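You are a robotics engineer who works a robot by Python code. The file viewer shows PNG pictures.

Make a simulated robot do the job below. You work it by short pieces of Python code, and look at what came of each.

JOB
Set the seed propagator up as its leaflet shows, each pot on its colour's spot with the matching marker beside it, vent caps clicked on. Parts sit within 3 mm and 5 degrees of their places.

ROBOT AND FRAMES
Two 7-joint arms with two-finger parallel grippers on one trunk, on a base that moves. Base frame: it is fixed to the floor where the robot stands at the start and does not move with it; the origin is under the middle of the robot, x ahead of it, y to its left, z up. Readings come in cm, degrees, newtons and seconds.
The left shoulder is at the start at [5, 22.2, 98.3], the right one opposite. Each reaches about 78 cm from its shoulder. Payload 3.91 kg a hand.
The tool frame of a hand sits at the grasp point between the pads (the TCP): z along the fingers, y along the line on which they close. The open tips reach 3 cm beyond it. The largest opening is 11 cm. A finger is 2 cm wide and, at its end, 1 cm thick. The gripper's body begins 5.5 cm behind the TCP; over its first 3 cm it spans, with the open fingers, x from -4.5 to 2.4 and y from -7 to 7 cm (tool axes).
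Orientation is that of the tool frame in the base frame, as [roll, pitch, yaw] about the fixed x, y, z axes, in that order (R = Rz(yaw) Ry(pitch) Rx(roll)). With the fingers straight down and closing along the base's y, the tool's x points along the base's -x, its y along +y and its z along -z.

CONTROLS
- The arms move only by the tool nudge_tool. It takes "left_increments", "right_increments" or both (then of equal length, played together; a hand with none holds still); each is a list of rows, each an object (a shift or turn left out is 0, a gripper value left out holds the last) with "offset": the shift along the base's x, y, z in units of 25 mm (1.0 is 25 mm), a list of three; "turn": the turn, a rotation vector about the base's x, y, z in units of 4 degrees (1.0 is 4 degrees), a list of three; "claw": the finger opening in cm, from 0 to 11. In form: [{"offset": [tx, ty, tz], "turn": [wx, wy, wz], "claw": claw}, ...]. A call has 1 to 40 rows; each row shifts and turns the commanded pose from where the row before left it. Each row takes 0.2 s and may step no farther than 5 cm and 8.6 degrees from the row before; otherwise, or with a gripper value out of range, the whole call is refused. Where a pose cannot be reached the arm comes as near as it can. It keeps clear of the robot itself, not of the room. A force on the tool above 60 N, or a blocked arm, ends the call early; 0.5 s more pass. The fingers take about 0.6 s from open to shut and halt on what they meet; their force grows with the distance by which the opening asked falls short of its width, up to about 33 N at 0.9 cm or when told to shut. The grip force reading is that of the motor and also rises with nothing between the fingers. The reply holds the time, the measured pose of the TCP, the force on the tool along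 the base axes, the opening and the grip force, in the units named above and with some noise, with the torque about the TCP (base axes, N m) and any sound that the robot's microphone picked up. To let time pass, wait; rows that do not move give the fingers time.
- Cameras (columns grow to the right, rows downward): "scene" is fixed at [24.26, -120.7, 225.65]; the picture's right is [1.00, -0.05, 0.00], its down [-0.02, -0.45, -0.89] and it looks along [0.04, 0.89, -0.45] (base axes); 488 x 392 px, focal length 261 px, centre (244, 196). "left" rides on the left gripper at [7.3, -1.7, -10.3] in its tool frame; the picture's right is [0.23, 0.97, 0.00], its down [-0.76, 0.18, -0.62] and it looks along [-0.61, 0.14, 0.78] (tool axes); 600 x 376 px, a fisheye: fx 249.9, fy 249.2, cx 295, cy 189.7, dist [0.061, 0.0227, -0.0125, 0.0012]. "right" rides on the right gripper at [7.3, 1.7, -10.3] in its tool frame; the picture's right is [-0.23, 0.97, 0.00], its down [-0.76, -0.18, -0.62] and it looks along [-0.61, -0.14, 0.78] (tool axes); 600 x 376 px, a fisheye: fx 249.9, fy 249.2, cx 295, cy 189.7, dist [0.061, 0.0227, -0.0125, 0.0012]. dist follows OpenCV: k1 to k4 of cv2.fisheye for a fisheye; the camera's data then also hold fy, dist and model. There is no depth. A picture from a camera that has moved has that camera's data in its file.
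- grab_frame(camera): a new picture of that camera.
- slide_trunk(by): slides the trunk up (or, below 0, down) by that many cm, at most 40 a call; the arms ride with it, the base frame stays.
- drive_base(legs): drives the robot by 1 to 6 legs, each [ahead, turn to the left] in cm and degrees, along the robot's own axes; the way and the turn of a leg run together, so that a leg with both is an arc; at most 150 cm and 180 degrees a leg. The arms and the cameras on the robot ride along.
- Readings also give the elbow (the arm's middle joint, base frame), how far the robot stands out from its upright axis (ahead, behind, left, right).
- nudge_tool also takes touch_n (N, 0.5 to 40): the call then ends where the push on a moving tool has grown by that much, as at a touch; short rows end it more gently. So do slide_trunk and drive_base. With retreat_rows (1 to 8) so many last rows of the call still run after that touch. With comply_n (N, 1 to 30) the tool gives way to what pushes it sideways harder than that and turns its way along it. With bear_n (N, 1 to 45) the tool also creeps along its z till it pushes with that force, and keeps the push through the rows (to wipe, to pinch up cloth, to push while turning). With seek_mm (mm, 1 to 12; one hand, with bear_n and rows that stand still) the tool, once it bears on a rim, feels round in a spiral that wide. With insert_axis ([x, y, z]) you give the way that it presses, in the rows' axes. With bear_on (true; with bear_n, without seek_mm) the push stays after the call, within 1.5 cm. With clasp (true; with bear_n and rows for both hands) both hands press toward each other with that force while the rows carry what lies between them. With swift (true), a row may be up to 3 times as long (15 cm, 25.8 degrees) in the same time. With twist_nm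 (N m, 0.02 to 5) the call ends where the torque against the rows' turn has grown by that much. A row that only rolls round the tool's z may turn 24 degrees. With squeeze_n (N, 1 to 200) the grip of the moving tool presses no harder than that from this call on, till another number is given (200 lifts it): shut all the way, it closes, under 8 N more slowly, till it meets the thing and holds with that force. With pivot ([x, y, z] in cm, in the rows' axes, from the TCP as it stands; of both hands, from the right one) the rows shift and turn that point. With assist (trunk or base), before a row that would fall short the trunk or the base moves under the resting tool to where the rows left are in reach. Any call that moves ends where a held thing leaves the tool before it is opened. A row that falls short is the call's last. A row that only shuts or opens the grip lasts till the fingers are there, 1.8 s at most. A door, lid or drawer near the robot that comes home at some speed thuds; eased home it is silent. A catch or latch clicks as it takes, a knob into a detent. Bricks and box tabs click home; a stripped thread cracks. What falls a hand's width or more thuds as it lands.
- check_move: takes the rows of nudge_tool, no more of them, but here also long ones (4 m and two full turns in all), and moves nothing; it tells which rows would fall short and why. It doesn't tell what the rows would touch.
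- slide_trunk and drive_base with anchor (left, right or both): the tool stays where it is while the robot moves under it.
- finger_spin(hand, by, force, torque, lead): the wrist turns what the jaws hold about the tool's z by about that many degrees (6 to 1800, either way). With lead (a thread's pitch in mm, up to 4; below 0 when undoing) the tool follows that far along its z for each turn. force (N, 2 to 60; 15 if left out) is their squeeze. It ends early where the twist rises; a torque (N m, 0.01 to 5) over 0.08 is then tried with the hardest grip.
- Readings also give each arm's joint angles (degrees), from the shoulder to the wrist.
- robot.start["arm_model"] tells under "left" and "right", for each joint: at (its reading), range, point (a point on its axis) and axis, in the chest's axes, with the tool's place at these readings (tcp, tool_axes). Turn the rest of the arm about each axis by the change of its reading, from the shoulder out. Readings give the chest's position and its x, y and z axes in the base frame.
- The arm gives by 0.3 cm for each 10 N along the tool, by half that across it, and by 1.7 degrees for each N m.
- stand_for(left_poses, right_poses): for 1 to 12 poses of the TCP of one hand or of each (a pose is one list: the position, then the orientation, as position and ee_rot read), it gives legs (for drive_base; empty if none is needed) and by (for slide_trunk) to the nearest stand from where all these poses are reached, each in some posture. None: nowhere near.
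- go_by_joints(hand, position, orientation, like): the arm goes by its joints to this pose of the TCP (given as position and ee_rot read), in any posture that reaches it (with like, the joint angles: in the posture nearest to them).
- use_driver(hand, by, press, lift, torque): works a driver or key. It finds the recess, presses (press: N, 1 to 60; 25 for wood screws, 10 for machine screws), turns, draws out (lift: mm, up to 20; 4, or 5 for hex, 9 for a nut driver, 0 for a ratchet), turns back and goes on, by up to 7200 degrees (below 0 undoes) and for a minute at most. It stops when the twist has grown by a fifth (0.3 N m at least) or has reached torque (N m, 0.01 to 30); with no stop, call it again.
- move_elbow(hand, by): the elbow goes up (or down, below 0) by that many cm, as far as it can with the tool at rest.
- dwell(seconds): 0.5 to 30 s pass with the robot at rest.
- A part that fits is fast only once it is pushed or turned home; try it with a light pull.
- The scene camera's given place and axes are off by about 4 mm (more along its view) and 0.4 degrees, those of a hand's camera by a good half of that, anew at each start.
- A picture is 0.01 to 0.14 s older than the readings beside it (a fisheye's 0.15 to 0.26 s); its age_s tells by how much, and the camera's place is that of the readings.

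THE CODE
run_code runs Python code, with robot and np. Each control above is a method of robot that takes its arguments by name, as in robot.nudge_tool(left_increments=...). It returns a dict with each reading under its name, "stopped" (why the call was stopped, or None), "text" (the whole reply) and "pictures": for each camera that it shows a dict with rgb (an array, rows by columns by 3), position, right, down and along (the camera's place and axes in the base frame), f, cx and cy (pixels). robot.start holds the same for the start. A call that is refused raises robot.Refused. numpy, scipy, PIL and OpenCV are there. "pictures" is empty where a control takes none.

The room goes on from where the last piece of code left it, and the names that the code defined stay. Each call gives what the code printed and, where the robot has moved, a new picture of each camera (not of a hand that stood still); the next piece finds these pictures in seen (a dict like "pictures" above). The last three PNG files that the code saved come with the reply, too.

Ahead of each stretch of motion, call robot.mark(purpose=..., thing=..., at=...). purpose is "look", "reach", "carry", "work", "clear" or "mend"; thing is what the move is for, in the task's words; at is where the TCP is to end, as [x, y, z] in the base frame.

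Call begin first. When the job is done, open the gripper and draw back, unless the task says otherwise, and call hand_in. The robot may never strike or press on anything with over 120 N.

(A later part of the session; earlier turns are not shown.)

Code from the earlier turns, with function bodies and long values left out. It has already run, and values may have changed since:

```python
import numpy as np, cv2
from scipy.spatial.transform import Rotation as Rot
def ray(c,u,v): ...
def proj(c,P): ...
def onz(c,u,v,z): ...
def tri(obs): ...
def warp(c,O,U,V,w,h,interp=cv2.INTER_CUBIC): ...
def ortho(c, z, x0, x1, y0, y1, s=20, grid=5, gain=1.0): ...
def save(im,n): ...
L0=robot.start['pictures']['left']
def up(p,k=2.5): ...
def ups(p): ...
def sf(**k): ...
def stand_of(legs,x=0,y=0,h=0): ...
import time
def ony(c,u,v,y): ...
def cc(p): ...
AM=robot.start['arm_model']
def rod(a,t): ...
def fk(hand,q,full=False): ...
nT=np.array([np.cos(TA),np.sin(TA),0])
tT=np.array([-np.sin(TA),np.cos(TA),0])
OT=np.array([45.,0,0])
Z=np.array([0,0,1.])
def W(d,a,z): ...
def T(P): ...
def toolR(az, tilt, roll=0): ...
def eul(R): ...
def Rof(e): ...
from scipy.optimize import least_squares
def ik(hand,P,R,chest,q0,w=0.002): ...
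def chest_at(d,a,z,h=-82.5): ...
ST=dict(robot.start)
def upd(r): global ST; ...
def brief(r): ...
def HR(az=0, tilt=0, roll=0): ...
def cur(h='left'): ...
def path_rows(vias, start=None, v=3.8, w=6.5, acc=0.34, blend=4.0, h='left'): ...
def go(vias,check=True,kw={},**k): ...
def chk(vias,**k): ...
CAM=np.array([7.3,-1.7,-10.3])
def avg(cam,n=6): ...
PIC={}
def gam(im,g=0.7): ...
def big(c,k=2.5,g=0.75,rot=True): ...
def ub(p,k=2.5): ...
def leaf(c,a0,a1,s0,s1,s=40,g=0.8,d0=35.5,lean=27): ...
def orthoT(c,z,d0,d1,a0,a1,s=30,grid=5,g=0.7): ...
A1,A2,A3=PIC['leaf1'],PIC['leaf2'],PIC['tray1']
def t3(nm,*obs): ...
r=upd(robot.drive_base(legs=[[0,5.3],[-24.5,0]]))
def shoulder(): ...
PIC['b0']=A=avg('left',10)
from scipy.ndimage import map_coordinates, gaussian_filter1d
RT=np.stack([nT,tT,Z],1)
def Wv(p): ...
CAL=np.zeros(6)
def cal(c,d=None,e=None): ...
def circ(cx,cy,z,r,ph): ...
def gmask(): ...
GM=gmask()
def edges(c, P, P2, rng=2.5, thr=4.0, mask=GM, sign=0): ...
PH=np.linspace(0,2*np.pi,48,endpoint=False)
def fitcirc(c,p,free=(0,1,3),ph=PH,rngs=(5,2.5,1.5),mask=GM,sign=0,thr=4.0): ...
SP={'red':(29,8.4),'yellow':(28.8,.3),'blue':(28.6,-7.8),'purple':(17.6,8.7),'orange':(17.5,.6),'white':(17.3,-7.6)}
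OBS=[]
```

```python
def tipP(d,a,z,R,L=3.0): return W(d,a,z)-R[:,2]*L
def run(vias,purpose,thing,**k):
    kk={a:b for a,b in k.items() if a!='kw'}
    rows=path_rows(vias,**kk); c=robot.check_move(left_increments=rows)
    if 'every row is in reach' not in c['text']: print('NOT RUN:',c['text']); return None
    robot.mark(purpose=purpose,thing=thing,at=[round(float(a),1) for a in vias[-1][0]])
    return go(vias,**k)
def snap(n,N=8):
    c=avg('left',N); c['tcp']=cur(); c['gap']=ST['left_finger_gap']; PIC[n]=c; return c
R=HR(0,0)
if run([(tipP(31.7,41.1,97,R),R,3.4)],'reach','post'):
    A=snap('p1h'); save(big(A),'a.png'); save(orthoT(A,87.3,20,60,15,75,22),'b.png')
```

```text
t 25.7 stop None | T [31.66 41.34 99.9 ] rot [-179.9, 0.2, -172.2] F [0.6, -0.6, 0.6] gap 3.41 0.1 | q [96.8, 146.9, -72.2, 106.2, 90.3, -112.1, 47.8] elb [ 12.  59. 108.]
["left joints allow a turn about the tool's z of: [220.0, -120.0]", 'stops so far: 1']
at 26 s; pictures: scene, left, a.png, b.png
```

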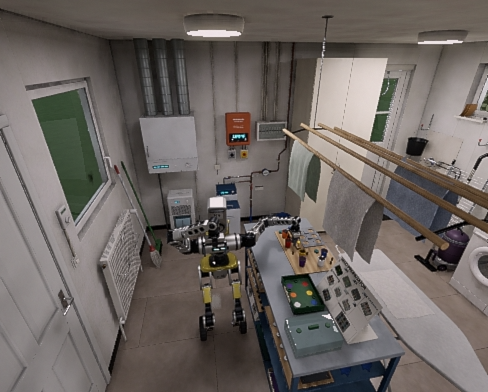

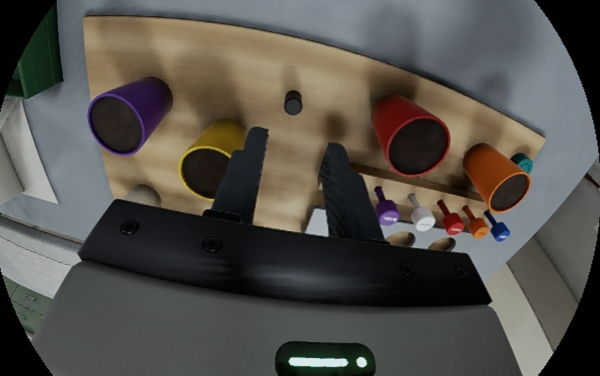

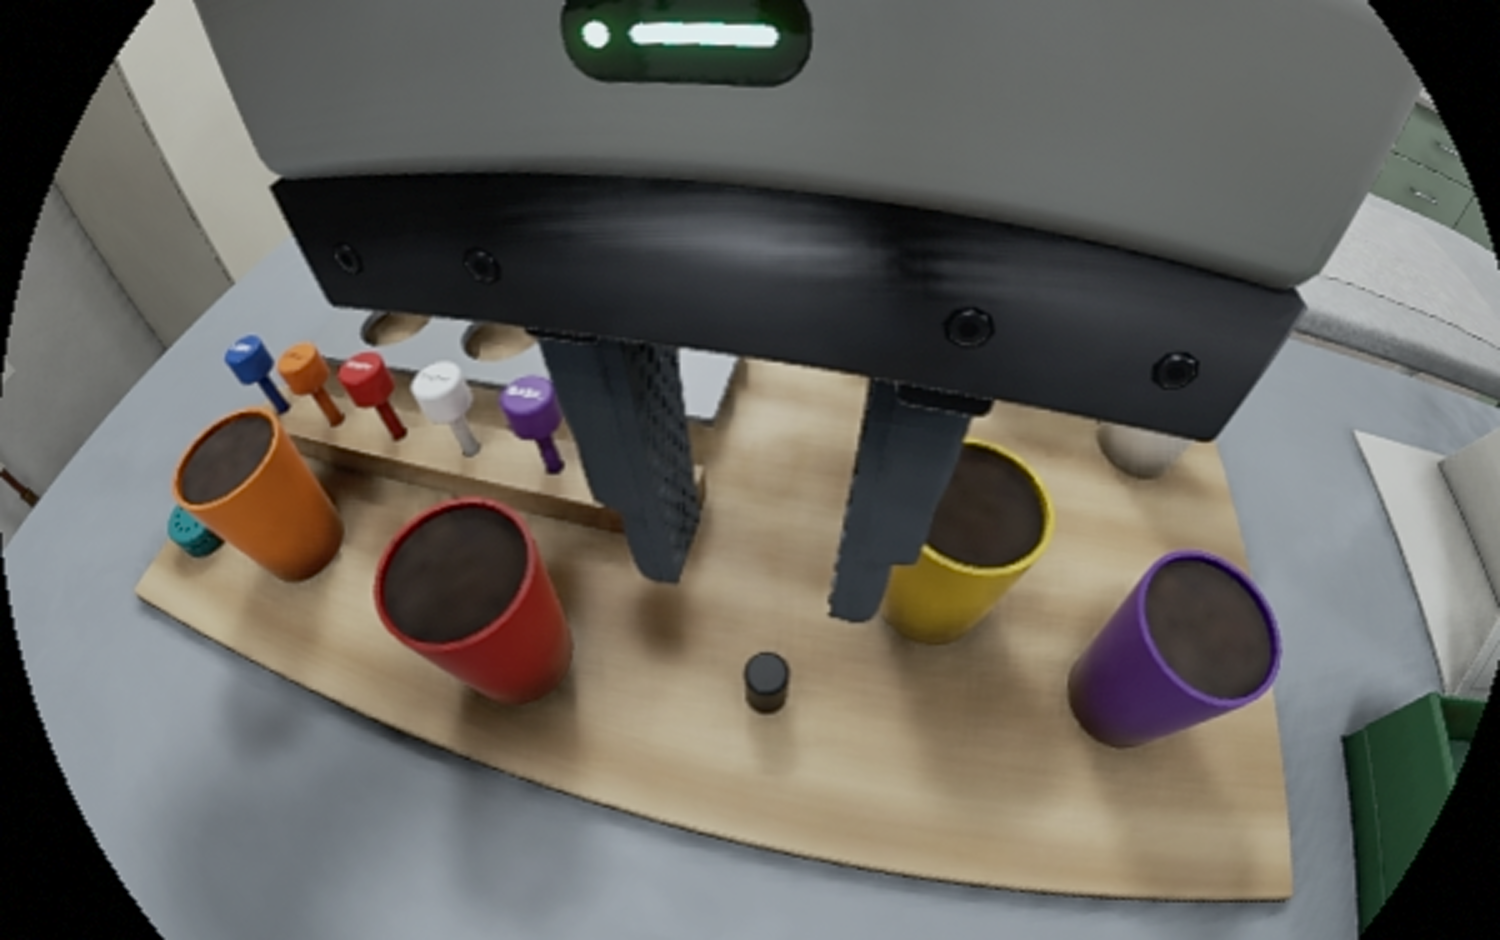

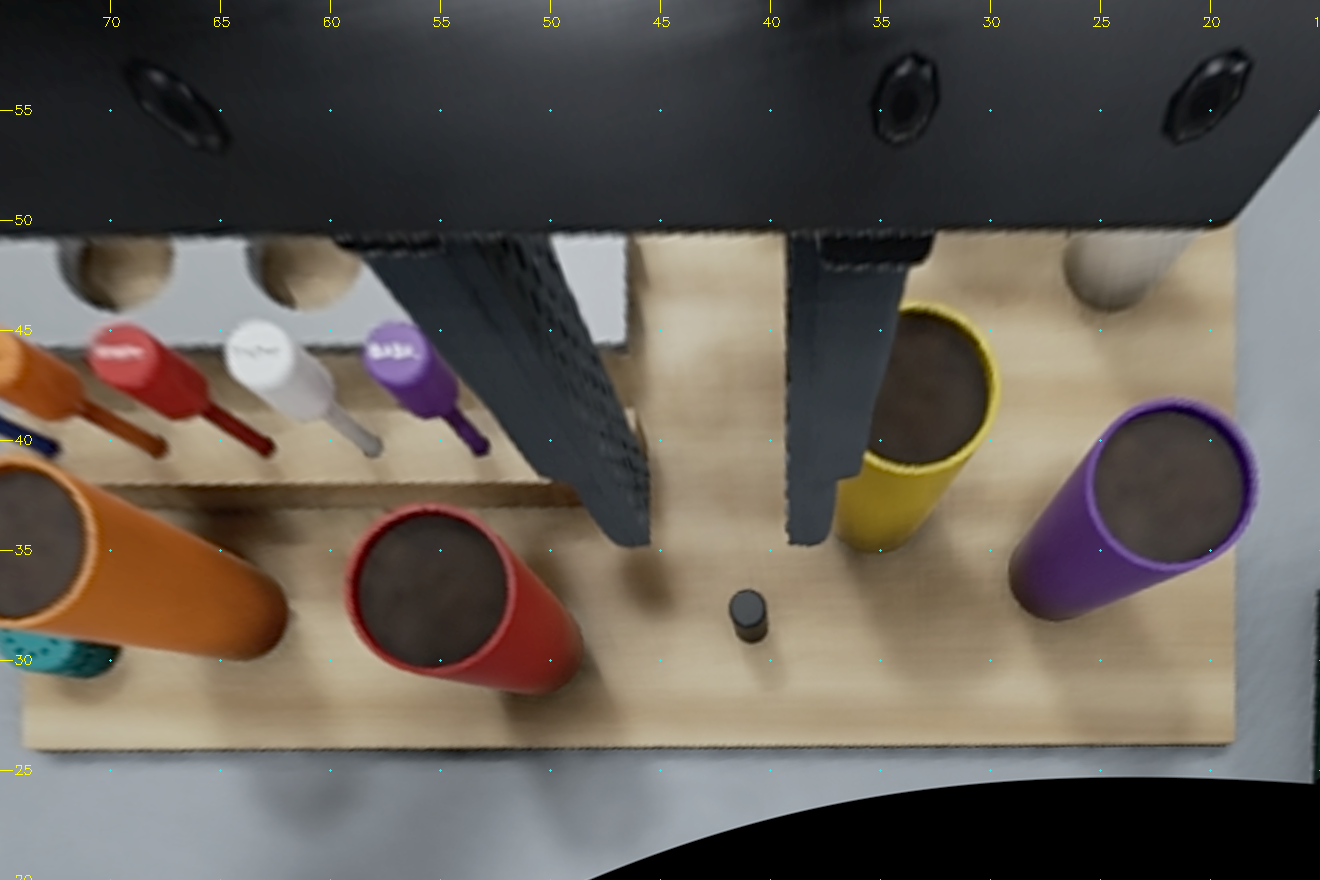

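```python
for n in ('p1h',):
    c=PIC[n];P,R=c['tcp'];M=np.stack([c['right'],c['down'],c['along']],1);print(R.T@(c['position']-P)); print(np.round(R.T@M,4))
for h,c in (('left',L0),):
    P=np.array(robot.start['left_position']);R=Rof(robot.start['left_ee_rot']);M=np.stack([c['right'],c['down'],c['along']],1);print(R.T@(c['position']-P)); print(np.round(R.T@M,4))
MC=np.array([[.23,-.76,-.607],[.973,.18,.143],[0,-.624,.781]]); U,_,Vt=np.linalg.svd(MC); MC=U@Vt
def toolcam(c=None):
    t=dict(L0 if c is None else c); t['position']=CAM.copy(); t['right'],t['down'],t['along']=MC.T; return t
def fmask(gap):
    m=np.ones((376,600),np.uint8)
    pts=np.array([ub(p) for p in [(185,0),(262,185),(325,315),(1215,452),(1315,305),(1325,285),(1435,90),(1435,0)]],np.int32); cv2.fillPoly(m,[pts],0)
    tc=cal(toolcam())
    for sg in(1,-1):
        for (za,zb,th,w) in((-5.5,1.0,1.75,1.25),(1.0,3.05,1.1,1.1),(-5.5,-4.3,2.2,1.4)):
            B=np.array([[x,sg*y,z] for x in(-w,w) for y in(gap/2-.05,gap/2+th) for z in(za,(za+zb)/2,zb)])
            cv2.fillConvexPoly(m,cv2.convexHull(np.round(proj(tc,B)).astype(np.int32)),0)
    m=cv2.erode(m,np.ones((3,3),np.uint8))
    yy,xx=np.mgrid[:376,:600]; m[np.hypot(xx-298,yy-189)>296]=0; m[:2]=0;m[-2:]=0
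    return m
def conepts(C,p,dt=0.0,nb=14,nt=24,ns=8):
    cx,cy,z0,r0,z1,r1=p; Ct=T(C); k=(r1-r0)/(z1-z0); D=np.hypot(Ct[0]-cx,Ct[1]-cy); pc=np.arctan2(Ct[1]-cy,Ct[0]-cx)
    al=np.arccos(np.clip((r0+k*(Ct[2]-z0))/D,-1,0.999))
    u=(np.arange(nb)+.5)/nb; b=circ(cx,cy,z0,r0,pc-al+2*al*u+dt)
    u=(np.arange(nt)+.5)/nt; t=circ(cx,cy,z1,r1,pc+al+(2*np.pi-2*al)*u+dt)
    out=[b,t]
    for sg in(1,-1):
        u=(np.arange(ns)+.5)/ns+dt*sg; r=r0+(r1-r0)*u
        out.append(Wv(np.stack([cx+r*np.cos(pc+sg*al),cy+r*np.sin(pc+sg*al),z0+(z1-z0)*u],1)))
    return np.vstack(out)
def linepts(a,b,dt=0.,n=24):
    u=((np.arange(n)+.5)/n+dt*.1)[:,None]; return Wv(np.array(a)*(1-u)+np.array(b)*u)
def occl(C,P,cones):
    Ct=T(C); Pt=(P-OT)@RT; bad=np.zeros(len(P),bool)
    for (cx,cy,z0,r0,z1,r1) in cones:
        for u in np.linspace(0,1,12):
            z=z0+(z1-z0)*u; s=(z-Ct[2])/(Pt[:,2]-Ct[2]); Q=Ct+s[:,None]*(Pt-Ct)
            bad|=(s>0)&(s<1)&(np.hypot(Q[:,0]-cx,Q[:,1]-cy)<r0+(r1-r0)*u+.2)
    return bad
class Prob:
    def __init__(s): s.v={};s.sig={};s.v0={};s.items=[];s.views={};s.cones=lambda v:{}
    def par(s,n,val,sig=None): s.v[n]=float(val);s.v0[n]=float(val);s.sig[n]=sig
    def view(s,n,stand=None,sp=.04,sr=.04,gap=None):
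        s.views[n]=(stand,fmask(PIC[n].get('gap',11) if gap is None else gap))
        for i in range(6): s.par(f'{n}.{i}',0,sp if i<3 else sr)
    def cam(s,n,v=None):
        v=s.v if v is None else v
        d=np.array([v['cal%d'%i] for i in range(6)]) if 'cal0' in v else CAL
        c=cal(PIC[n],d,np.array([v[f'{n}.{i}'] for i in range(6)])); st=s.views[n][0]
        if st:
            Rz=rod(Z,np.radians(v[st+'.t'])); piv=W(20,20,0)
            c['position']=Rz@(c['position']-piv)+piv+v[st+'.d']*nT+v[st+'.a']*tT
            for k in('right','down','along'): c[k]=Rz@c[k]
        return c
    def add(s,view,name,fn,sign=0,thr=4.): s.items.append((view,name,fn,sign,thr))
    def solve(s,rngs=(4,2,1.3),verbose=True,sigpx=.25,minN=6):
        names=[n for n in s.v if s.sig[n]!=0]
        for rg in rngs:
            cams={n:s.cam(n) for n in s.views}; D=[]
            for n in s.views:
                if '_f' not in PIC[n]: PIC[n]['_f']=PIC[n]['rgb'].astype(np.float32)
                cams[n]['_f']=PIC[n]['_f']
            cn=s.cones(s.v)
            for view,name,fn,sign,thr in s.items:
                c=cams[view];P=fn(s.v,c['position'],0.);e,nn,ok=edges(c,P,fn(s.v,c['position'],.01),rg,mask=s.views[view][1],sign=sign,thr=thr)
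                ok&=~occl(c['position'],P,[q for k,q in cn.items() if k.split(':')[0]!=name.split(':')[0]])
                if ok.sum()>=minN: D.append((view,name,fn,e[ok],nn[ok],ok))
            def res(x,split=False):
                v=dict(s.v);v.update(zip(names,x));cams={n:s.cam(n,v) for n in s.views};out=[]
                for view,name,fn,e,nn,ok in D:
                    c=cams[view];out.append(((proj(c,fn(v,c['position'],0.)[ok])-e)*nn).sum(1))
                if split: return out
                o=np.concatenate(out)/sigpx if out else np.zeros(0); o=np.sign(o)*np.sqrt(np.log1p(o*o))*.6
                return np.r_[o,[(v[n]-s.v0[n])/s.sig[n] for n in names if s.sig[n]]]
            so=least_squares(res,[s.v[n] for n in names],max_nfev=25); s.v.update(zip(names,so.x))
        try: s.sd=dict(zip(names,np.sqrt(np.diag(np.linalg.inv(so.jac.T@so.jac)))))
        except Exception: s.sd={}
        s.D=D
        if verbose:
            print('; '.join(f'{d[0]}/{d[1]} {len(o)} {np.median(np.abs(o)):.2f}' for d,o in zip(D,res(so.x,True))))
    def show(s,pre=None):
        print(', '.join(f'{n}={v:.2f}({s.sd.get(n,0):.2f})' for n,v in s.v.items() if (n.split('.')[0] not in s.views) and s.sig[n]!=0 and (pre is None or n.startswith(pre))))
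    def draw(s,n,k=2.5,box=None):
        c=s.cam(n); im=cv2.resize(gam(PIC[n]['rgb'],.7),None,fx=k,fy=k,interpolation=cv2.INTER_CUBIC); al=[]
        for view,name,fn,sign,thr in s.items:
            if view==n:
                q=proj(c,fn(s.v,c['position'],0.)); al.append(q)
                for u in q:
                    if np.all(np.abs(u)<2000): cv2.circle(im,(int(round((u[0]+.5)*k-.5)),int(round((u[1]+.5)*k-.5))),1,(0,255,255),-1)
        if box is not None: im=im[int(box[1]*k):int(box[3]*k),int(box[0]*k):int(box[2]*k)]
        return im[::-1,::-1].copy()
def trayxy(v,x,y):
    t=np.radians(v['tr.t']); return v['tr.d']+x*np.cos(t)-y*np.sin(t), v['tr.a']+x*np.sin(t)+y*np.cos(t)
SPI={'red':(1,1),'yellow':(1,0),'blue':(1,-1),'purple':(-1,1),'orange':(-1,0),'white':(-1,-1)}
def f_spot(k): return lambda v,C,dt: circ(*trayxy(v,SPI[k][0]*v['sp.x'],SPI[k][1]*v['sp.y']),v['tr.z'],v['sp.r'],PH[::2]+dt)
def f_pot(k): return lambda v,C,dt: conepts(C,(v[k+'.d'],v[k+'.a'],v['bz'],v['pot.r0'],v['bz']+v['pot.h'],v['pot.r1']),dt)
def f_post(k): return lambda v,C,dt: conepts(C,(v[k+'.d'],v[k+'.a'],v['bz'],v['post.r'],v['bz']+v['post.h'],v['post.r']+1e-4),dt,8,10,4)
G=Prob()
for i in range(6): G.par('cal%d'%i,0,.2 if i<3 else .2)
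for n in('s1.d','s1.a'): G.par(n,0,.6)
G.par('s1.t',0,.3); G.v['s1.a']=-.6
for n in('leaf2','tray1','lid0'): G.view(n,'s1')
for n in('b0','p1h'): G.view(n)
for n,x in {'tr.d':23.3,'tr.a':-.2,'tr.t':-1.3,'tr.z':87.3,'sp.x':5.7,'sp.y':8.15,'sp.r':1.93,'bz':87.2,'pot.r0':1.8,'pot.r1':2.5,'pot.h':7.2,'post.r':.72,'post.h':2.3,'post1.d':31.6,'post1.a':40.9}.items(): G.par(n,x)
POT0={'purple':(33.5,26.8),'yellow':(36.7,35.2),'red':(30.4,50.5),'orange':(31.8,63.7)}
for k,p in POT0.items(): G.par(k+'.d',p[0]);G.par(k+'.a',p[1])
G.cones=lambda v:{k:(v[k+'.d'],v[k+'.a'],v['bz'],v['pot.r0'],v['bz']+v['pot.h'],v['pot.r1']) for k in POT0}
for v in('leaf2','tray1','lid0','b0'):
    for k in SPI: G.add(v,'spot_'+k,f_spot(k),thr=8)
for v in('leaf2','tray1','b0','p1h'):
    for k in POT0: G.add(v,k,f_pot(k))
    G.add(v,'post1',f_post('post1'))
t0=time.time();G.solve((6,4,2,1.3));G.show();print(time.time()-t0)
save(G.draw('p1h'),'a.png');save(G.draw('b0'),'b.png');save(G.draw('leaf2'),'c.png')
```

```text
[  7.27493591  -1.88300322 -10.27218605]
[[ 0.2263 -0.7617 -0.6071]
 [ 0.9741  0.1778  0.14  ]
 [ 0.0013 -0.6231  0.7822]]
[  7.39545629  -1.82478178 -10.14975358]
[[ 0.2283 -0.7617 -0.6064]
 [ 0.9736  0.178   0.143 ]
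 [-0.001  -0.623   0.7822]]
leaf2/spot_red 24 0.06; leaf2/spot_yellow 24 0.06; leaf2/spot_blue 24 0.18; tray1/spot_red 24 0.07; tray1/spot_yellow 24 0.11; tray1/spot_blue 8 0.07; tray1/spot_purple 24 0.27; tray1/spot_orange 24 0.08; tray1/spot_white 24 0.14; lid0/spot_blue 12 0.15; b0/spot_red 24 0.13; b0/spot_yellow 24 0.12; b0/spot_blue 8 0.18; b0/spot_purple 13 0.13; leaf2/purple 54 0.17; leaf2/yellow 27 0.40; leaf2/red 13 0.07; leaf2/post1 26 0.17; tray1/purple 14 0.33; tray1/yellow 18 0.19; tray1/red 53 0.19; tray1/orange 41 0.16; tray1/post1 26 0.14; b0/purple 54 0.19; b0/yellow 27 0.11; b0/orange 27 0.19; b0/post1 26 0.08; p1h/purple 52 0.20; p1h/yellow 29 0.30; p1h/red 50 0.27; p1h/orange 48 0.19; p1h/post1 26 0.10
cal0=-0.07(0.06), cal1=0.10(0.09), cal2=0.18(0.09), cal3=-0.01(0.08), cal4=-0.13(0.08), cal5=0.11(0.08), s1.d=0.03(0.08), s1.a=-0.13(0.13), s1.t=0.01(0.05), tr.d=23.28(0.10), tr.a=0.21(0.11), tr.t=-1.42(0.12), tr.z=87.63(0.14), sp.x=5.62(0.02), sp.y=8.02(0.03), sp.r=1.89(0.01), bz=86.97(0.14), pot.r0=2.16(0.01), pot.r1=2.75(0.01), pot.h=6.79(0.03), post.r=0.78(0.01), post.h=2.38(0.03), post1.d=31.81(0.07), post1.a=40.86(0.08), purple.d=34.13(0.08), purple.a=26.93(0.08), yellow.d=37.24(0.08), yellow.a=35.18(0.08), red.d=30.86(0.07), red.a=50.70(0.10), orange.d=32.48(0.08), orange.a=64.24(0.14)
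70.88080739974976
at 26 s; pictures: a.png, b.png, c.png
```

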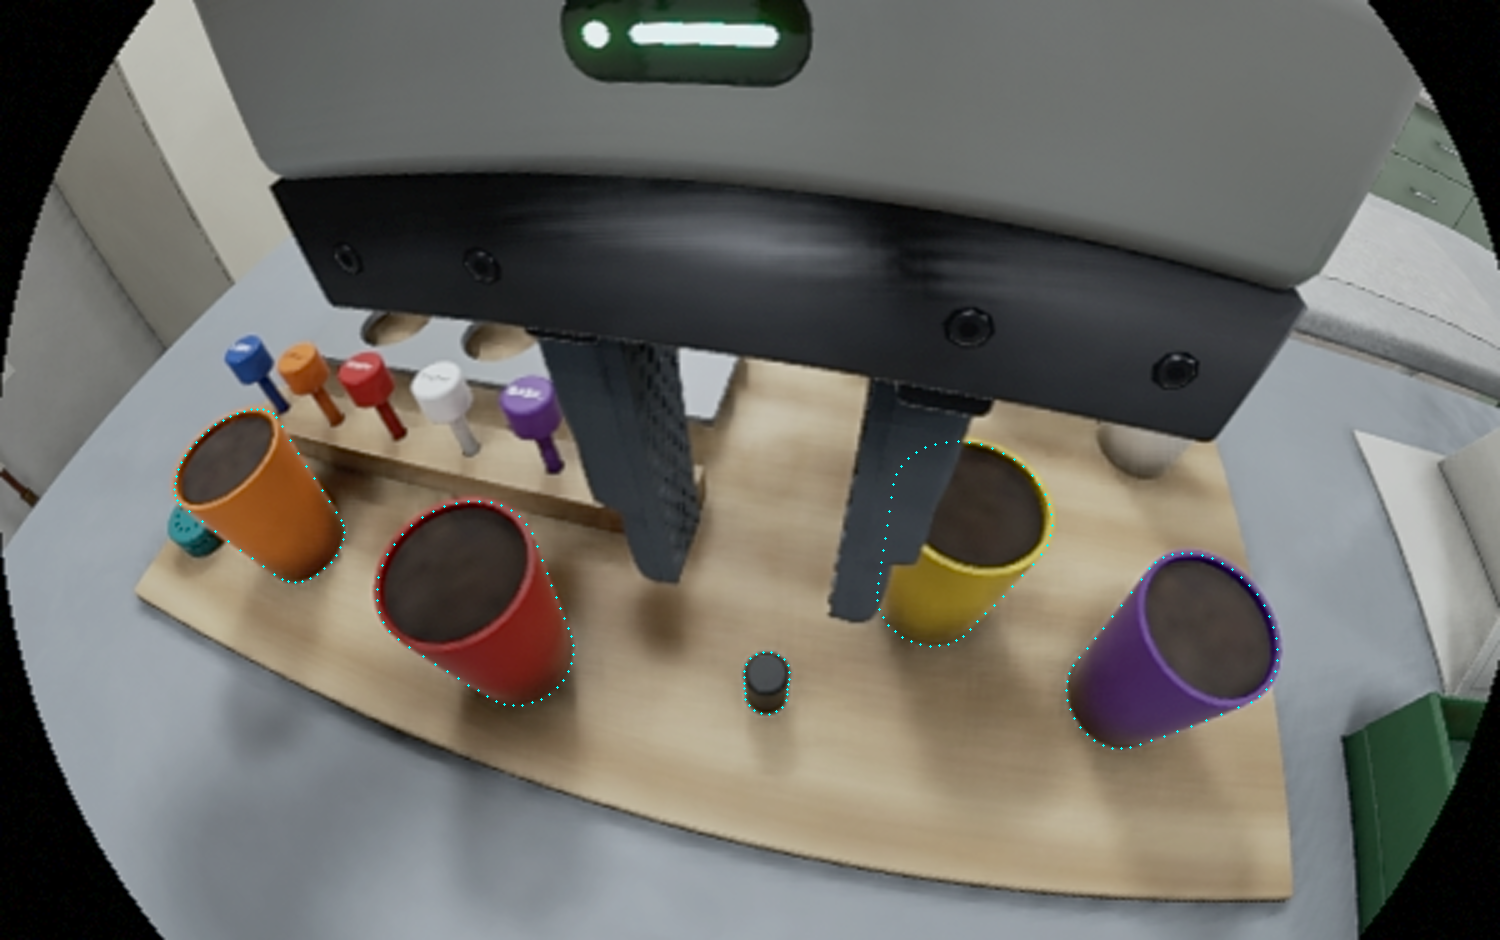

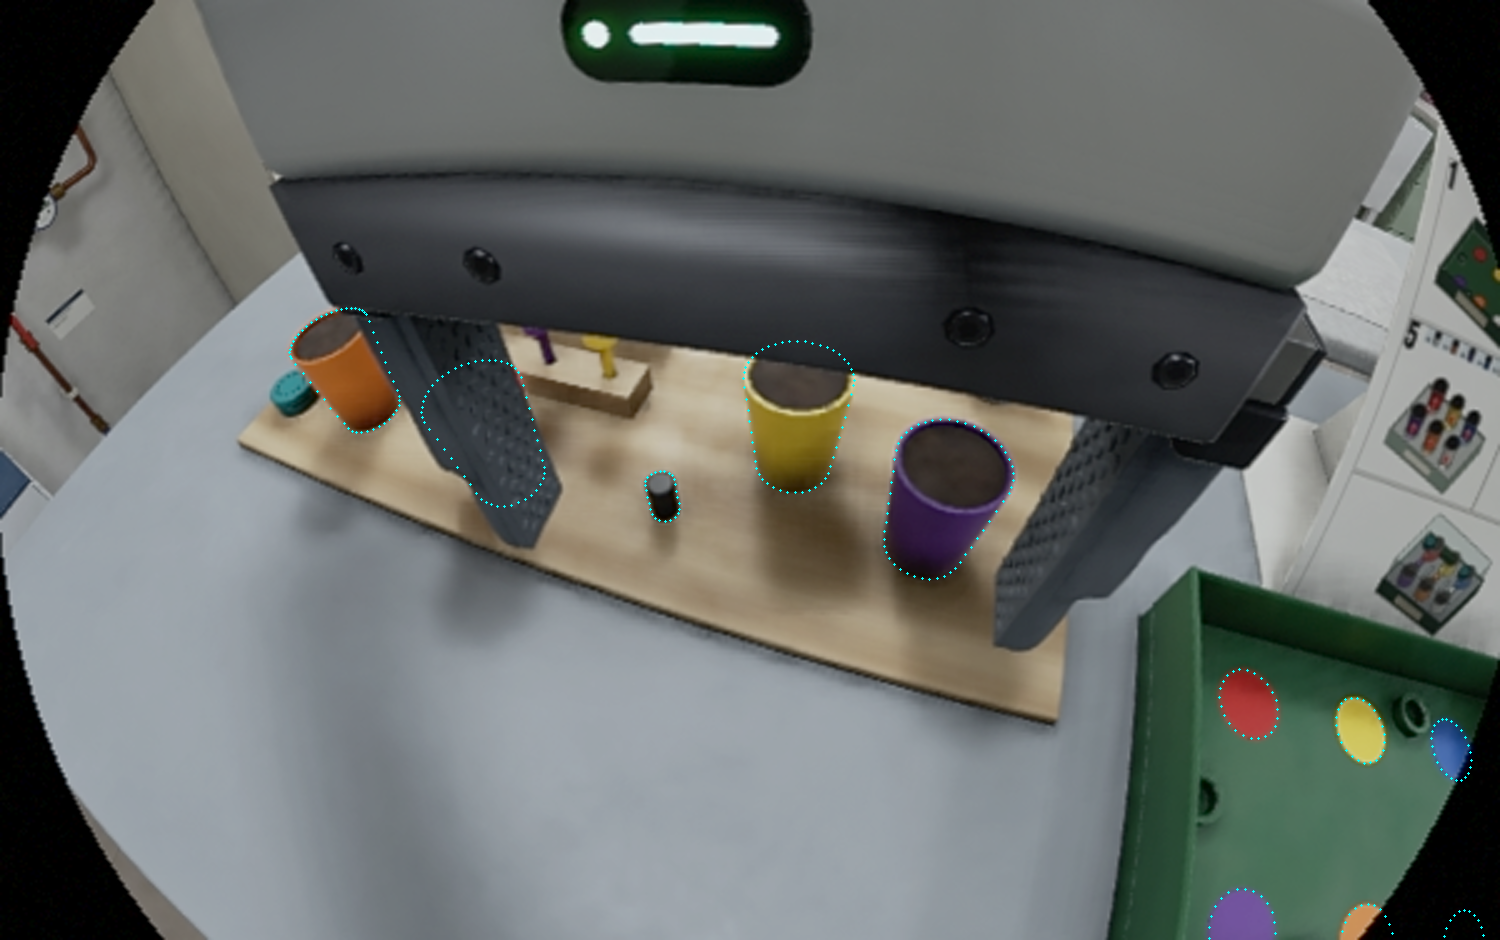

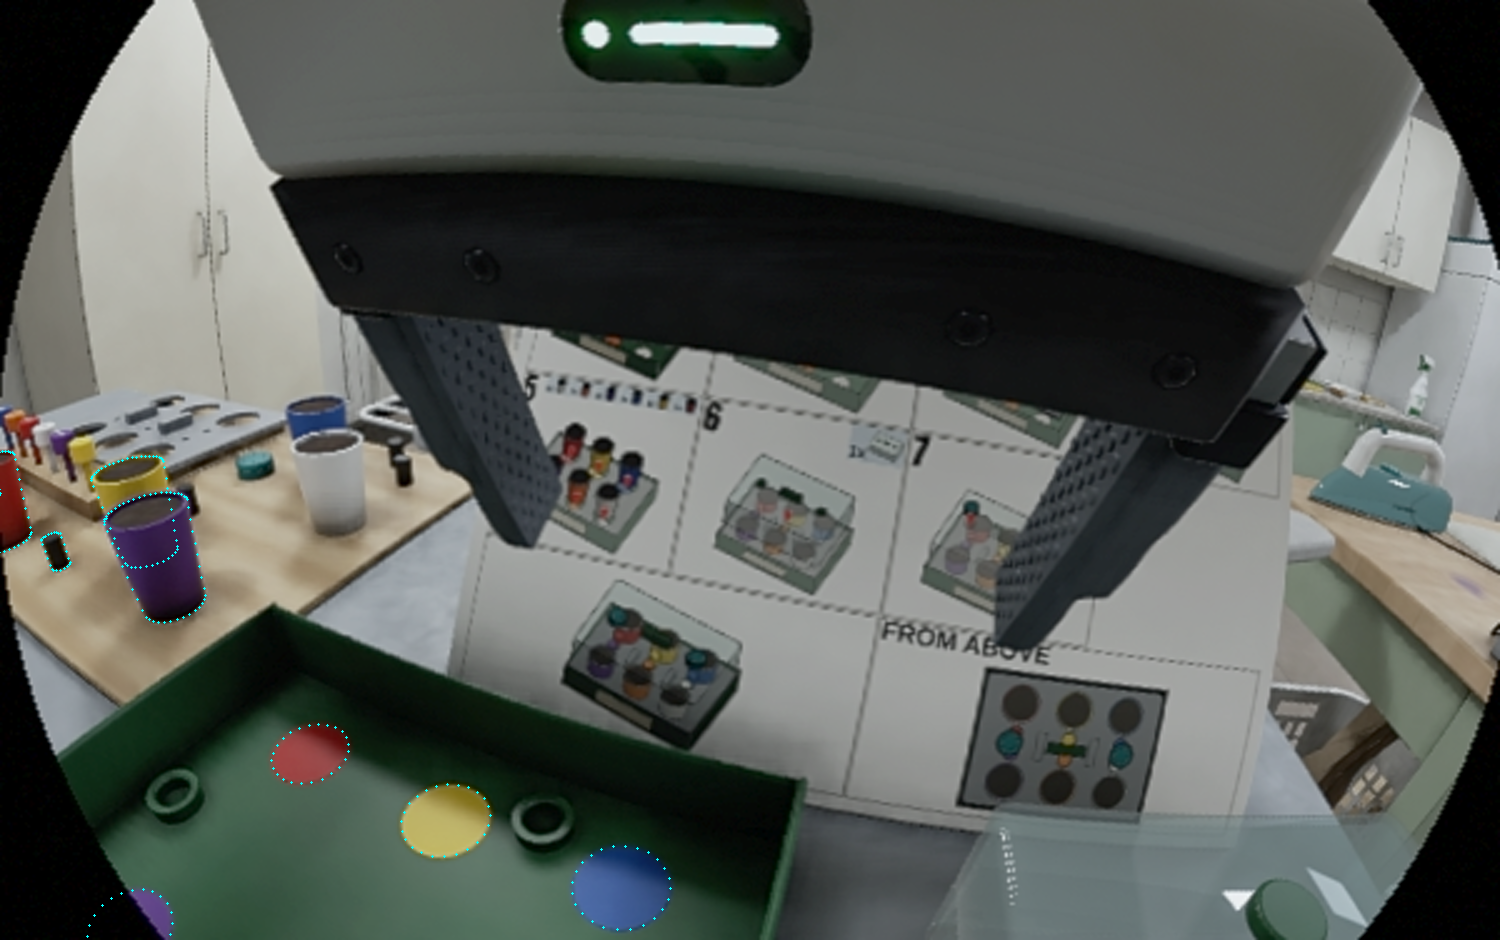

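```python
RD={'L0':(robot.start['left_position'],robot.start['left_ee_rot']),'lid0':([54.85,-22.02,120.29],[-180,.1,92.9]),'leaf1':(W(29.46,-12.23,114.17),[-179.5,59.7,-171.9]),'leaf2':(W(27.69,-11.41,105.63),[179.6,30.3,-173.1]),'tray1':(W(21.4,3,105.07),[-179.9,.2,-172.3]),'b0':([62.72,34.86,105.03],[-179.8,.2,-166.8]),'p1h':(W(31.66,41.34,99.9),[-179.9,.2,-172.2])}
Ms=[];ps=[]
for n,(P,e) in RD.items():
    c=PIC[n];R=Rof(e);M=np.stack([c['right'],c['down'],c['along']],1);ps.append(R.T@(c['position']-P));Ms.append(R.T@M)
    print(n,np.round(ps[-1],2),np.round([G.v.get(f'{n}.{i}',0) for i in range(6)],3))
print(np.mean(ps,0),np.std(ps,0)); U,_,Vt=np.linalg.svd(np.mean(Ms,0)); MC=U@Vt; print(MC)
CAL=np.array([G.v['cal%d'%i] for i in range(6)]); V=dict(G.v)
# sockets, with views held fixed
CF={n:G.cam(n) for n in G.views}
def P2(views,base=None):
    p=Prob()
    for n in views: p.view(n,sp=0,sr=0)
    p.cam=lambda n,v=None: dict(CF[n])
    for k,x in (base or V).items():
        if k.split('.')[0] not in PIC and not k.startswith('cal'): p.par(k,x,0)
    return p
S=P2(['leaf2','tray1','lid0','b0'])
SO={'L':(0,11.5),'R':(0,-11.5),'B':(6.9,-4),'F':(-6.9,4)}
for k,p in SO.items(): S.par('so%s.x'%k,p[0]);S.par('so%s.y'%k,p[1])
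S.par('so.h',.8);S.par('so.ri',.9);S.par('so.ro',1.3)
def f_soi(k): return lambda v,C,dt: circ(*trayxy(v,v['so%s.x'%k],v['so%s.y'%k]),v['tr.z']+v['so.h'],v['so.ri'],PH[::2]+dt)
def f_soo(k): return lambda v,C,dt: circ(*trayxy(v,v['so%s.x'%k],v['so%s.y'%k]),v['tr.z']+v['so.h'],v['so.ro'],PH[::2]+dt)
for v,ks in(('leaf2','LB'),('tray1','LRBF'),('lid0','R'),('b0','B')):
    for k in ks: S.add(v,'soi'+k,f_soi(k),thr=3);S.add(v,'soo'+k,f_soo(k),thr=3)
S.solve((1.5,1.3,1));S.show()
save(S.draw('tray1',5,(140,10,400,170)),'a.png');save(S.draw('leaf2',5,(330,0,570,100)),'b.png')
```

```text
L0 [  7.4   -1.82 -10.15] [0 0 0 0 0 0]
lid0 [  7.11  -1.67 -10.13] [-0.006 -0.006 -0.004 -0.005  0.006 -0.001]
leaf1 [  7.43  -1.91 -10.1 ] [0 0 0 0 0 0]
leaf2 [  7.5   -1.81 -10.44] [ 0.002  0.033 -0.002 -0.006 -0.003  0.018]
tray1 [  7.32  -1.7  -10.1 ] [ 0.004 -0.027  0.022 -0.039 -0.009 -0.018]
b0 [  7.37  -1.72 -10.14] [ 0.007 -0.028 -0.001  0.011 -0.     0.021]
p1h [  7.28  -1.88 -10.27] [-0.007  0.029 -0.015  0.028  0.016 -0.026]
[  7.34343503  -1.78863424 -10.19132466] [0.11710594 0.08476034 0.1146181 ]
[[ 2.27101305e-01 -7.61841587e-01 -6.06648493e-01]
 [ 9.73871118e-01  1.77790610e-01  1.41299487e-01]
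 [ 2.08580393e-04 -6.22886744e-01  7.82311997e-01]]
leaf2/soiL 24 0.21; leaf2/sooL 24 0.12; leaf2/soiB 23 0.22; leaf2/sooB 19 0.08; tray1/soiL 24 0.14; tray1/sooL 23 0.10; tray1/soiR 24 0.35; tray1/sooR 22 0.13; tray1/soiB 24 0.19; tray1/sooB 23 0.12; tray1/soiF 24 0.30; tray1/sooF 24 0.13; lid0/soiR 24 0.24; lid0/sooR 13 0.22; b0/soiB 24 0.39; b0/sooB 24 0.17
soL.x=-0.02(0.01), soL.y=11.33(0.01), soR.x=0.01(0.01), soR.y=-11.34(0.01), soB.x=7.01(0.01), soB.y=-4.03(0.01), soF.x=-7.04(0.01), soF.y=4.01(0.01), so.h=0.77(0.01), so.ri=0.90(0.01), so.ro=1.25(0.00)
at 26 s; pictures: a.png, b.png
```

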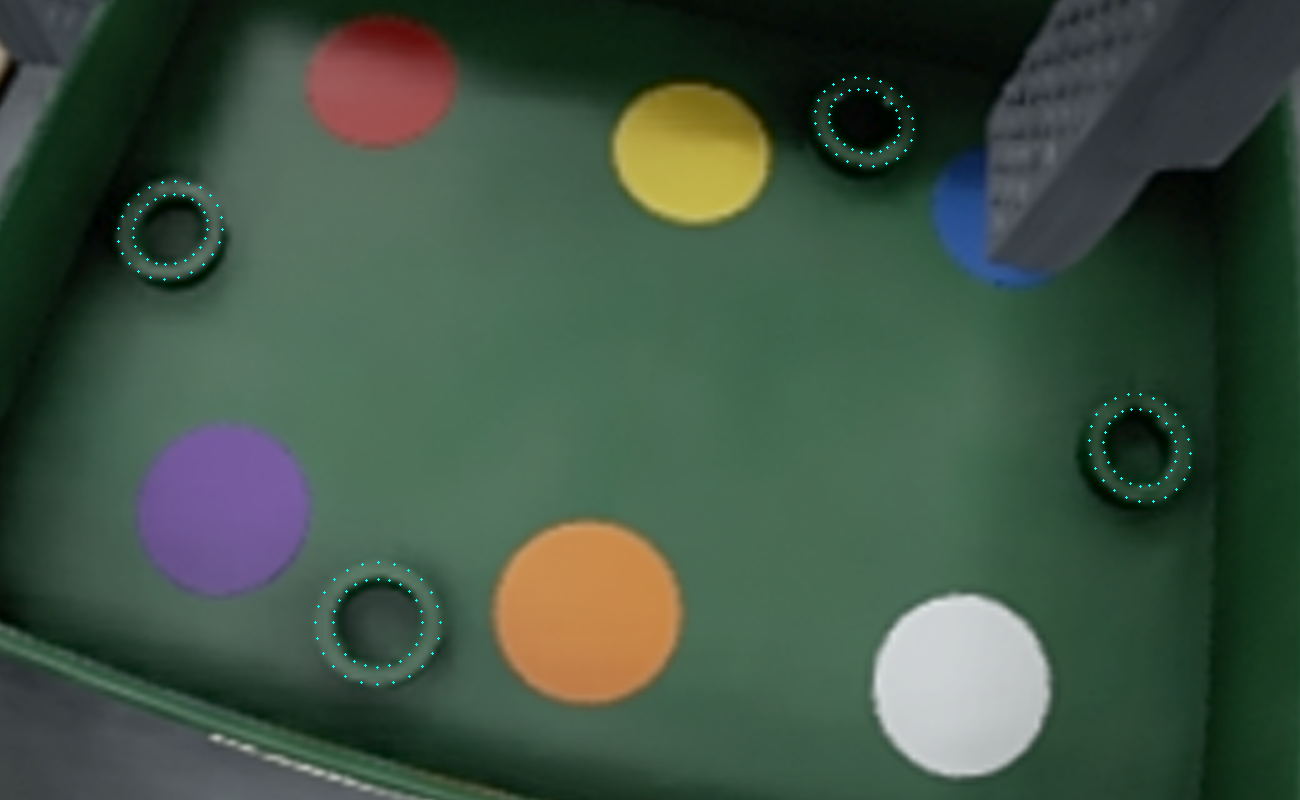

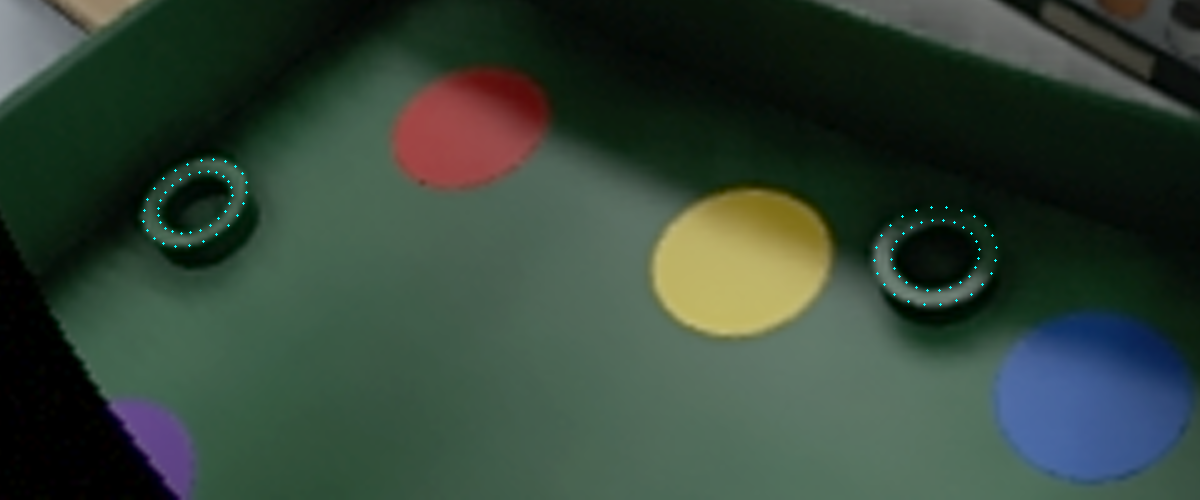

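```python
CAM=np.array([7.31,-1.72,-10.27])
SO={'L':(0,11.33),'R':(0,-11.33),'B':(7.02,-4.02),'F':(-7.02,4.02)}
def tcp_of(c):
    tc=cal(toolcam()); Mt=np.stack([tc['right'],tc['down'],tc['along']],1); M=np.stack([c['right'],c['down'],c['along']],1)
    R=M@Mt.T; return c['position']-R@tc['position'],R
def tipof(pr,L=3.0): return T(pr[0]+pr[1][:,2]*L)
def do(rows,purpose=None,thing=None,at=None,check=True,**kw):
    if check:
        c=robot.check_move(left_increments=rows)
        if 'every row is in reach' not in c['text']: print('NOT RUN:',c['text']); return None
    if purpose: robot.mark(purpose=purpose,thing=thing,at=[round(float(a),1) for a in at])
    r=upd(robot.nudge_tool(left_increments=rows,**kw)); brief(r)
    extra=[l for l in r['text'].split('\n') if not any(l.startswith(a) for a in ('time','left_','right_','trunk','robot x','stands','chest','left joints allow','stops so far'))]
    if extra: print(extra)
    return r
st=tcp_of(CF['p1h']); print(tipof(st),eul(st[1]))
R=HR(0,0); Pg=tipP(V['post1.d'],V['post1.a'],88.15,R)
rows=path_rows([(Pg+4*Z,R),(Pg,R)],start=st,v=2.6)+[{},{'claw':0.0}]
r=do(rows,'reach','post',Pg,squeeze_n=16)
A=snap('p1g'); save(big(A,3)[200:1000,500:1400],'a.png'); print(tipof(tcp_of(cal(A))))
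```

```text
[31.70565318 41.1869657  96.88831889] [-179.87126694846037, 0.21514231661372374, -172.2742634632169]
NOT RUN: left hand would fall short: row 4, 5, 7 (row 4: joint 2, 6 at its end (1 is at the shoulder); short by 0.8 cm and 0.0 degrees; another posture of the arm reaches the last pose; with assist the robot looks for a place from which the rows are in reach)
[31.71112046 41.15390017 96.90433066]
at 26 s; pictures: scene, a.png
```

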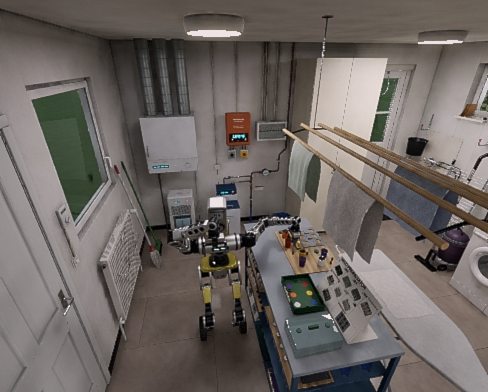

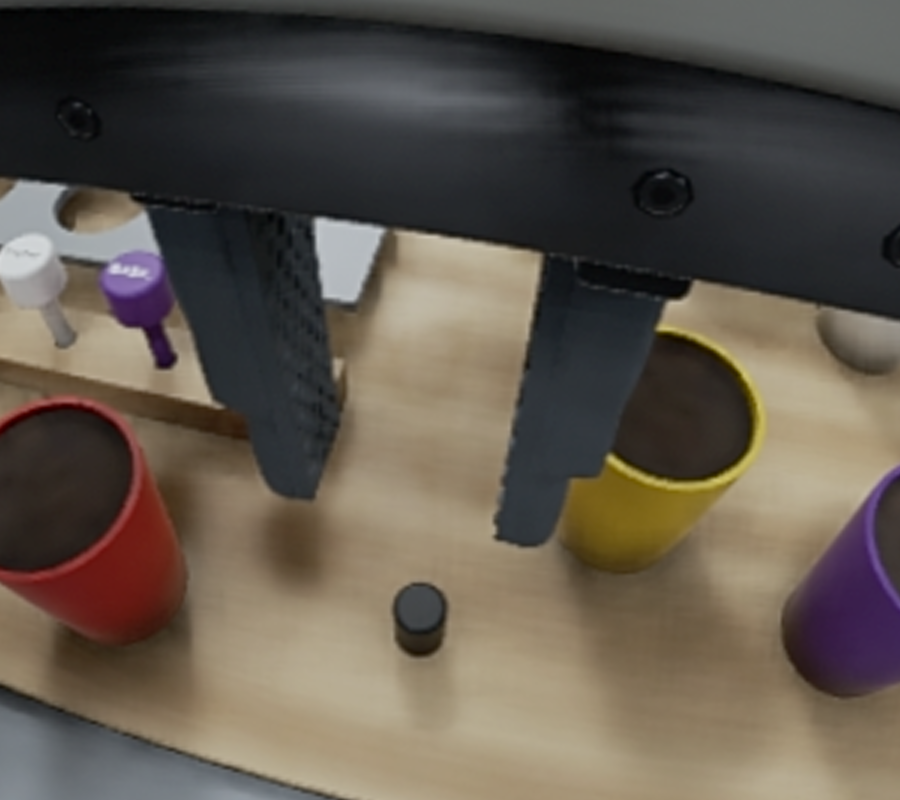

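```python
def chest():
    h=np.radians(ST['robot x, y, heading'][2]); return (np.array(ST['chest position'],float),rod(Z,h))
def jac(q):
    P,R,pts,axs=fk('left',q,True); return np.vstack([np.cross(axs,P-pts).T/30,axs.T]),P,R,pts
def track(q,P,R,C,it=30):
    cp,cR=C;Pl=cR.T@(P-cp);Rl=cR.T@R;q=np.array(q,float)
    for _ in range(it):
        J,p,r,pts=jac(q); e=np.r_[(Pl-p)/30,Rot.from_matrix(Rl@r.T).as_rotvec()]
        if np.linalg.norm(e)<1e-5: break
        dq=J.T@np.linalg.solve(J@J.T+1e-4*np.eye(6),e); q+=np.degrees(dq)*min(1,.2/np.abs(dq).max())
    return q,np.linalg.norm(e)*30,T(cR@pts[3]+cp)
def selfmotion(q,P,R,C,sg,n=40,step=4):
    q,_,_=track(q,P,R,C);prev=None;out=[]
    for i in range(n):
        J=jac(q)[0]; v=np.linalg.svd(J)[2][-1]
        if prev is None:
            dz=fk('left',q+v,True)[2][3][2]-fk('left',q,True)[2][3][2]; v*=np.sign(dz)*sg
        elif v@prev<0: v=-v
        prev=v; q,e,el=track(q+v*step,P,R,C); out.append((q.copy(),el))
    return out
C=chest(); q=np.array(ST['left_joint angles'])
for i,(qq,el) in enumerate(selfmotion(q,*cur(),C,1,70)):
    if i%4==0: print(np.round(qq),np.round(el,1),np.round(track(qq,Pg,R,C)[0]))
```

```text
[  94.  148.  -72.  106.   92. -110.   47.] [ 11.8  59.9 109. ] [ 101.  150.  -88.  108.   83. -100.   46.]
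[  84.  150.  -74.  106.   99. -100.   47.] [ 10.6  60.4 113.4] [ 90. 150. -90. 108.  90. -90.  47.]
[ 73. 153. -77. 106. 105. -91.  45.] [  9.6  60.1 117.8] [ 80. 150. -92. 108.  97. -81.  47.]
[ 63. 155. -80. 106. 113. -82.  41.] [  8.8  58.8 122.1] [ 68. 150. -93. 108. 104. -71.  45.]
[ 54. 156. -83. 106. 120. -73.  37.] [  8.2  56.7 126. ] [ 57. 149. -95. 108. 112. -62.  41.]
[ 44. 157. -86. 106. 129. -66.  32.] [  7.8  54.  129.4] [ 47. 148. -96. 108. 121. -53.  36.]
[ 35. 157. -89. 106. 138. -60.  25.] [  7.7  51.  132. ] [ 37. 147. -97. 108. 132. -46.  29.]
[ 27. 157. -92. 106. 148. -55.  18.] [  7.8  47.7 134. ] [ 28. 146. -98. 108. 143. -41.  21.]
[ 19. 157. -94. 106. 158. -52.   9.] [  8.   44.4 135.3] [ 20. 145. -99. 108. 155. -37.  12.]
[ 11. 156. -97. 106. 169. -50.   1.] [  8.3  41.1 136. ] [ 13. 144. -99. 108. 168. -35.   2.]
[  4. 155. -99. 106. 180. -49.  -8.] [  8.8  37.9 136.3] [  6. 143. -99. 108. 180. -35.  -8.]
[  -3.  154. -101.  106.  190.  -49.  -17.] [  9.4  34.7 136.1] [ -1. 142. -99. 108. 192. -35. -18.]
[ -10.  153. -103.  106.  201.  -51.  -26.] [ 10.   31.5 135.4] [ -8. 142. -99. 108. 204. -37. -28.]
[ -18.  151. -105.  106.  211.  -55.  -34.] [ 10.8  28.3 134.2] [-17. 141. -99. 108. 216. -40. -37.]
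[ -27.  149. -107.  106.  221.  -59.  -42.] [ 11.8  25.2 132.3] [-26. 139. -98. 108. 227. -45. -45.]
[ -36.  147. -108.  106.  230.  -65.  -49.] [ 12.9  22.3 129.8] [-36. 138. -97. 108. 237. -52. -52.]
[ -46.  144. -109.  106.  239.  -72.  -54.] [ 14.   19.8 126.6] [-48. 137. -96. 108. 246. -59. -57.]
[ -56.  141. -110.  106.  246.  -80.  -58.] [ 15.2  18.  122.9] [-59. 137. -95. 108. 253. -68. -60.]
at 26 s; pictures: none, as the robot has not moved
```

```python
LO=np.array(AM['left']['range'])[:,0];HI=np.array(AM['left']['range'])[:,1]
D0=np.diag([-1.,1,-1]); Ry=lambda t: rod([0,1,0],t)
_q4=np.radians(np.linspace(7.9,150,400)); _d=np.array([np.linalg.norm(np.array([2,0,-29.8])+Ry(-t)@np.array([-2,0,-28.8])) for t in _q4])
def wrap(a): return (a+180)%360-180
def aik(P,R,C,psi,wb=-1):
    cp,cR=C; w=cR.T@(P-R[:,2]*19-cp)-np.array([5,22.22,0]); Rl=cR.T@R; d=np.linalg.norm(w)
    if d>_d.max(): return None
    q4=np.interp(-d,-_d,_q4); e3=np.array([2,0,-29.8]); w3=e3+Ry(-q4)@np.array([-2,0,-28.8])
    a=w3/np.linalg.norm(w3); nrm=np.array([0,1.,0]); b=np.cross(nrm,a)
    if b[0]>0: b=-b
    u=w/d; upv=Z-u*(u@Z); upv/=np.linalg.norm(upv); sd=np.cross(Z,u); sd/=np.linalg.norm(sd)
    bb=np.cos(np.radians(psi))*upv+np.sin(np.radians(psi))*sd
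    if (e3-a*(e3@a))@b<0 and d<57: b=-b
    R3=np.stack([u,bb,np.cross(u,bb)],1)@np.stack([a,b,np.cross(a,b)],1).T
    a1,a2,a3=Rot.from_matrix(R3).as_euler('YXZ',degrees=True)
    Rw=(R3@Ry(-q4)).T@Rl@D0; b1,b2,b3=Rot.from_matrix(Rw).as_euler('ZYZ',degrees=True)
    wr=[b1,-b2,b3] if wb<0 else [wrap(b1+180),b2,wrap(b3+180)]
    return [np.array([-a1,a2,a3,np.degrees(q4)]+wr),np.array([wrap(-a1+180),180-a2,wrap(a3+180),np.degrees(q4)]+wr)]
def inlim(q,m=2): return bool(np.all(q>LO+m)&np.all(q<HI-m))
import warnings; warnings.filterwarnings('ignore')
s=aik(*cur(),C,100); print(np.round(s),fk('left',s[1])[0],fk('left',q)[0])
def ranges(P,R,C,wb,br=1):
    o=''
    for psi in range(-120,121,10):
        s=aik(P,R,C,psi,wb); o+='-' if s is None else ('#' if inlim(s[br]) else '.')
    return o[:12]+'|'+o[12:]
POS={'post1':(31.8,40.9,88.2,0,0),'post2':(43,38,88.2,0,0),'post4':(60,29,88.4,-5,25),'F':(16.3,4.4,88.8,0,0),'L':(23.6,11.5,88.8,-90,0),'R':(23,-11,88.8,-90,18),'B':(30.2,-4,88.8,0,25),'plate':(54,62.5,89,0,26),'plateP':(23.3,.2,90.5,0,26),'mk1':(39,49,91.5,0,0),'mk6':(39,72,91.5,0,3),'red':(30.9,50.7,91,0,0),'orange':(32.5,64,91,0,0),'purple':(34,27,91,0,0),'potP':(17.8,8.4,91.6,0,0)}
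for zt in(110,119):
  Cz=(np.r_[C[0][:2],zt],C[1]); print('trunk',zt,'  A near / A hover / B far / B hover')
  for k,(d,a,z,az,ti) in POS.items():
    RA=HR(az,ti);RB=HR(az,ti,180)
    print(f'{k:7s}',ranges(tipP(d,a,z,RA),RA,Cz,-1),ranges(tipP(d,a,z+9,RA),RA,Cz,-1),'  ',ranges(tipP(d,a,z,RB),RB,Cz,1),ranges(tipP(d,a,z+9,RB),RB,Cz,1))
```

```text
[[ -91.   31.  107.  106.   95. -105.   47.]
 [  89.  149.  -73.  106.   95. -105.   47.]] [ -0.27615328  59.30043496 -10.23841977] [ -0.15476188  59.29479296 -10.31162611]
trunk 110   A near / A hover / B far / B hover
post1   ......#####.|............. .....##.....|.............    ......######|##........... .....##.....|.............
post2   ......#####.|..########### .....######.|..##########.    ......######|############# .....#######|############.
post4   .......####.|..########### .....######.|..###########    .......#####|############# .....#######|#############
F       ............|...######.... ............|....######...    ............|...######.... ............|....######...
L       ............|..##########. ............|...########..    ............|..##########. ............|...########..
R       ............|...#####..... ............|...######....    ............|..######..... ............|...######....
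B       ............|..######..... ............|...######....    ............|..######..... ............|...######....
plate   ######......|...########## #####.......|...##########    ######......|.############ #####.......|#############
plateP  ............|...######.... ............|....######...    ............|...######.... ............|....######...
mk1     .....######.|..##......... ...########.|..........#..    .....#######|####......... ...#########|..........#..
mk6     ######......|..###........ ######......|...##########    ######......|..###........ ######......|.############
red     .....######.|............. ....#####...|.............    .....#######|............. ....#####...|.............
orange  ...#........|............. ..........#.|.............    ...#.......#|#............ ..........#.|.............
purple  ............|..##########. ............|....#######..    ............|############. ............|....#######..
potP    ............|...########.. ............|....#######..    ............|...########.. ............|....#######..
trunk 119   A near / A hover / B far / B hover
post1   .......#####|.######...... ......#####.|.............    .......#####|#######...... ......######|##...........
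post2   .......####.|..########### ......#####.|..###########    .......#####|############# ......######|#############
post4   ............|..########### .......####.|..###########    ...........#|############# .......#####|#############
F       ............|..######..... ............|...######....    ............|..######..... ............|...######....
L       ............|.##########.. ............|..##########.    ............|###########.. ............|..##########.
R       ............|...##........ ............|...#####.....    ............|.####........ ............|..######.....
B       ............|.####........ ............|..######.....    ............|.####........ ............|..######.....
plate   ########....|....######### ######......|...##########    ########....|....######### ######......|.############
plateP  ............|..#####...... ............|...######....    ............|..#####...... ............|...######....
mk1     ......#####.|..######..... .....######.|..##.........    ......######|########..... .....#######|####.........
mk6     ########....|...###....... ######......|..###........    ########....|...###....... ######......|..###........
red     ......######|.##.......... .....######.|.............    ......######|###.......... .....#######|.............
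orange  ............|............. ...#........|.............    ............|##........... ...#.......#|#............
purple  ........####|.############ ............|..##########.    ........####|############# ............|############.
potP    ............|..########... ............|...########..    ............|..########... ............|...########..
at 26 s; pictures: none, as the robot has not moved
```

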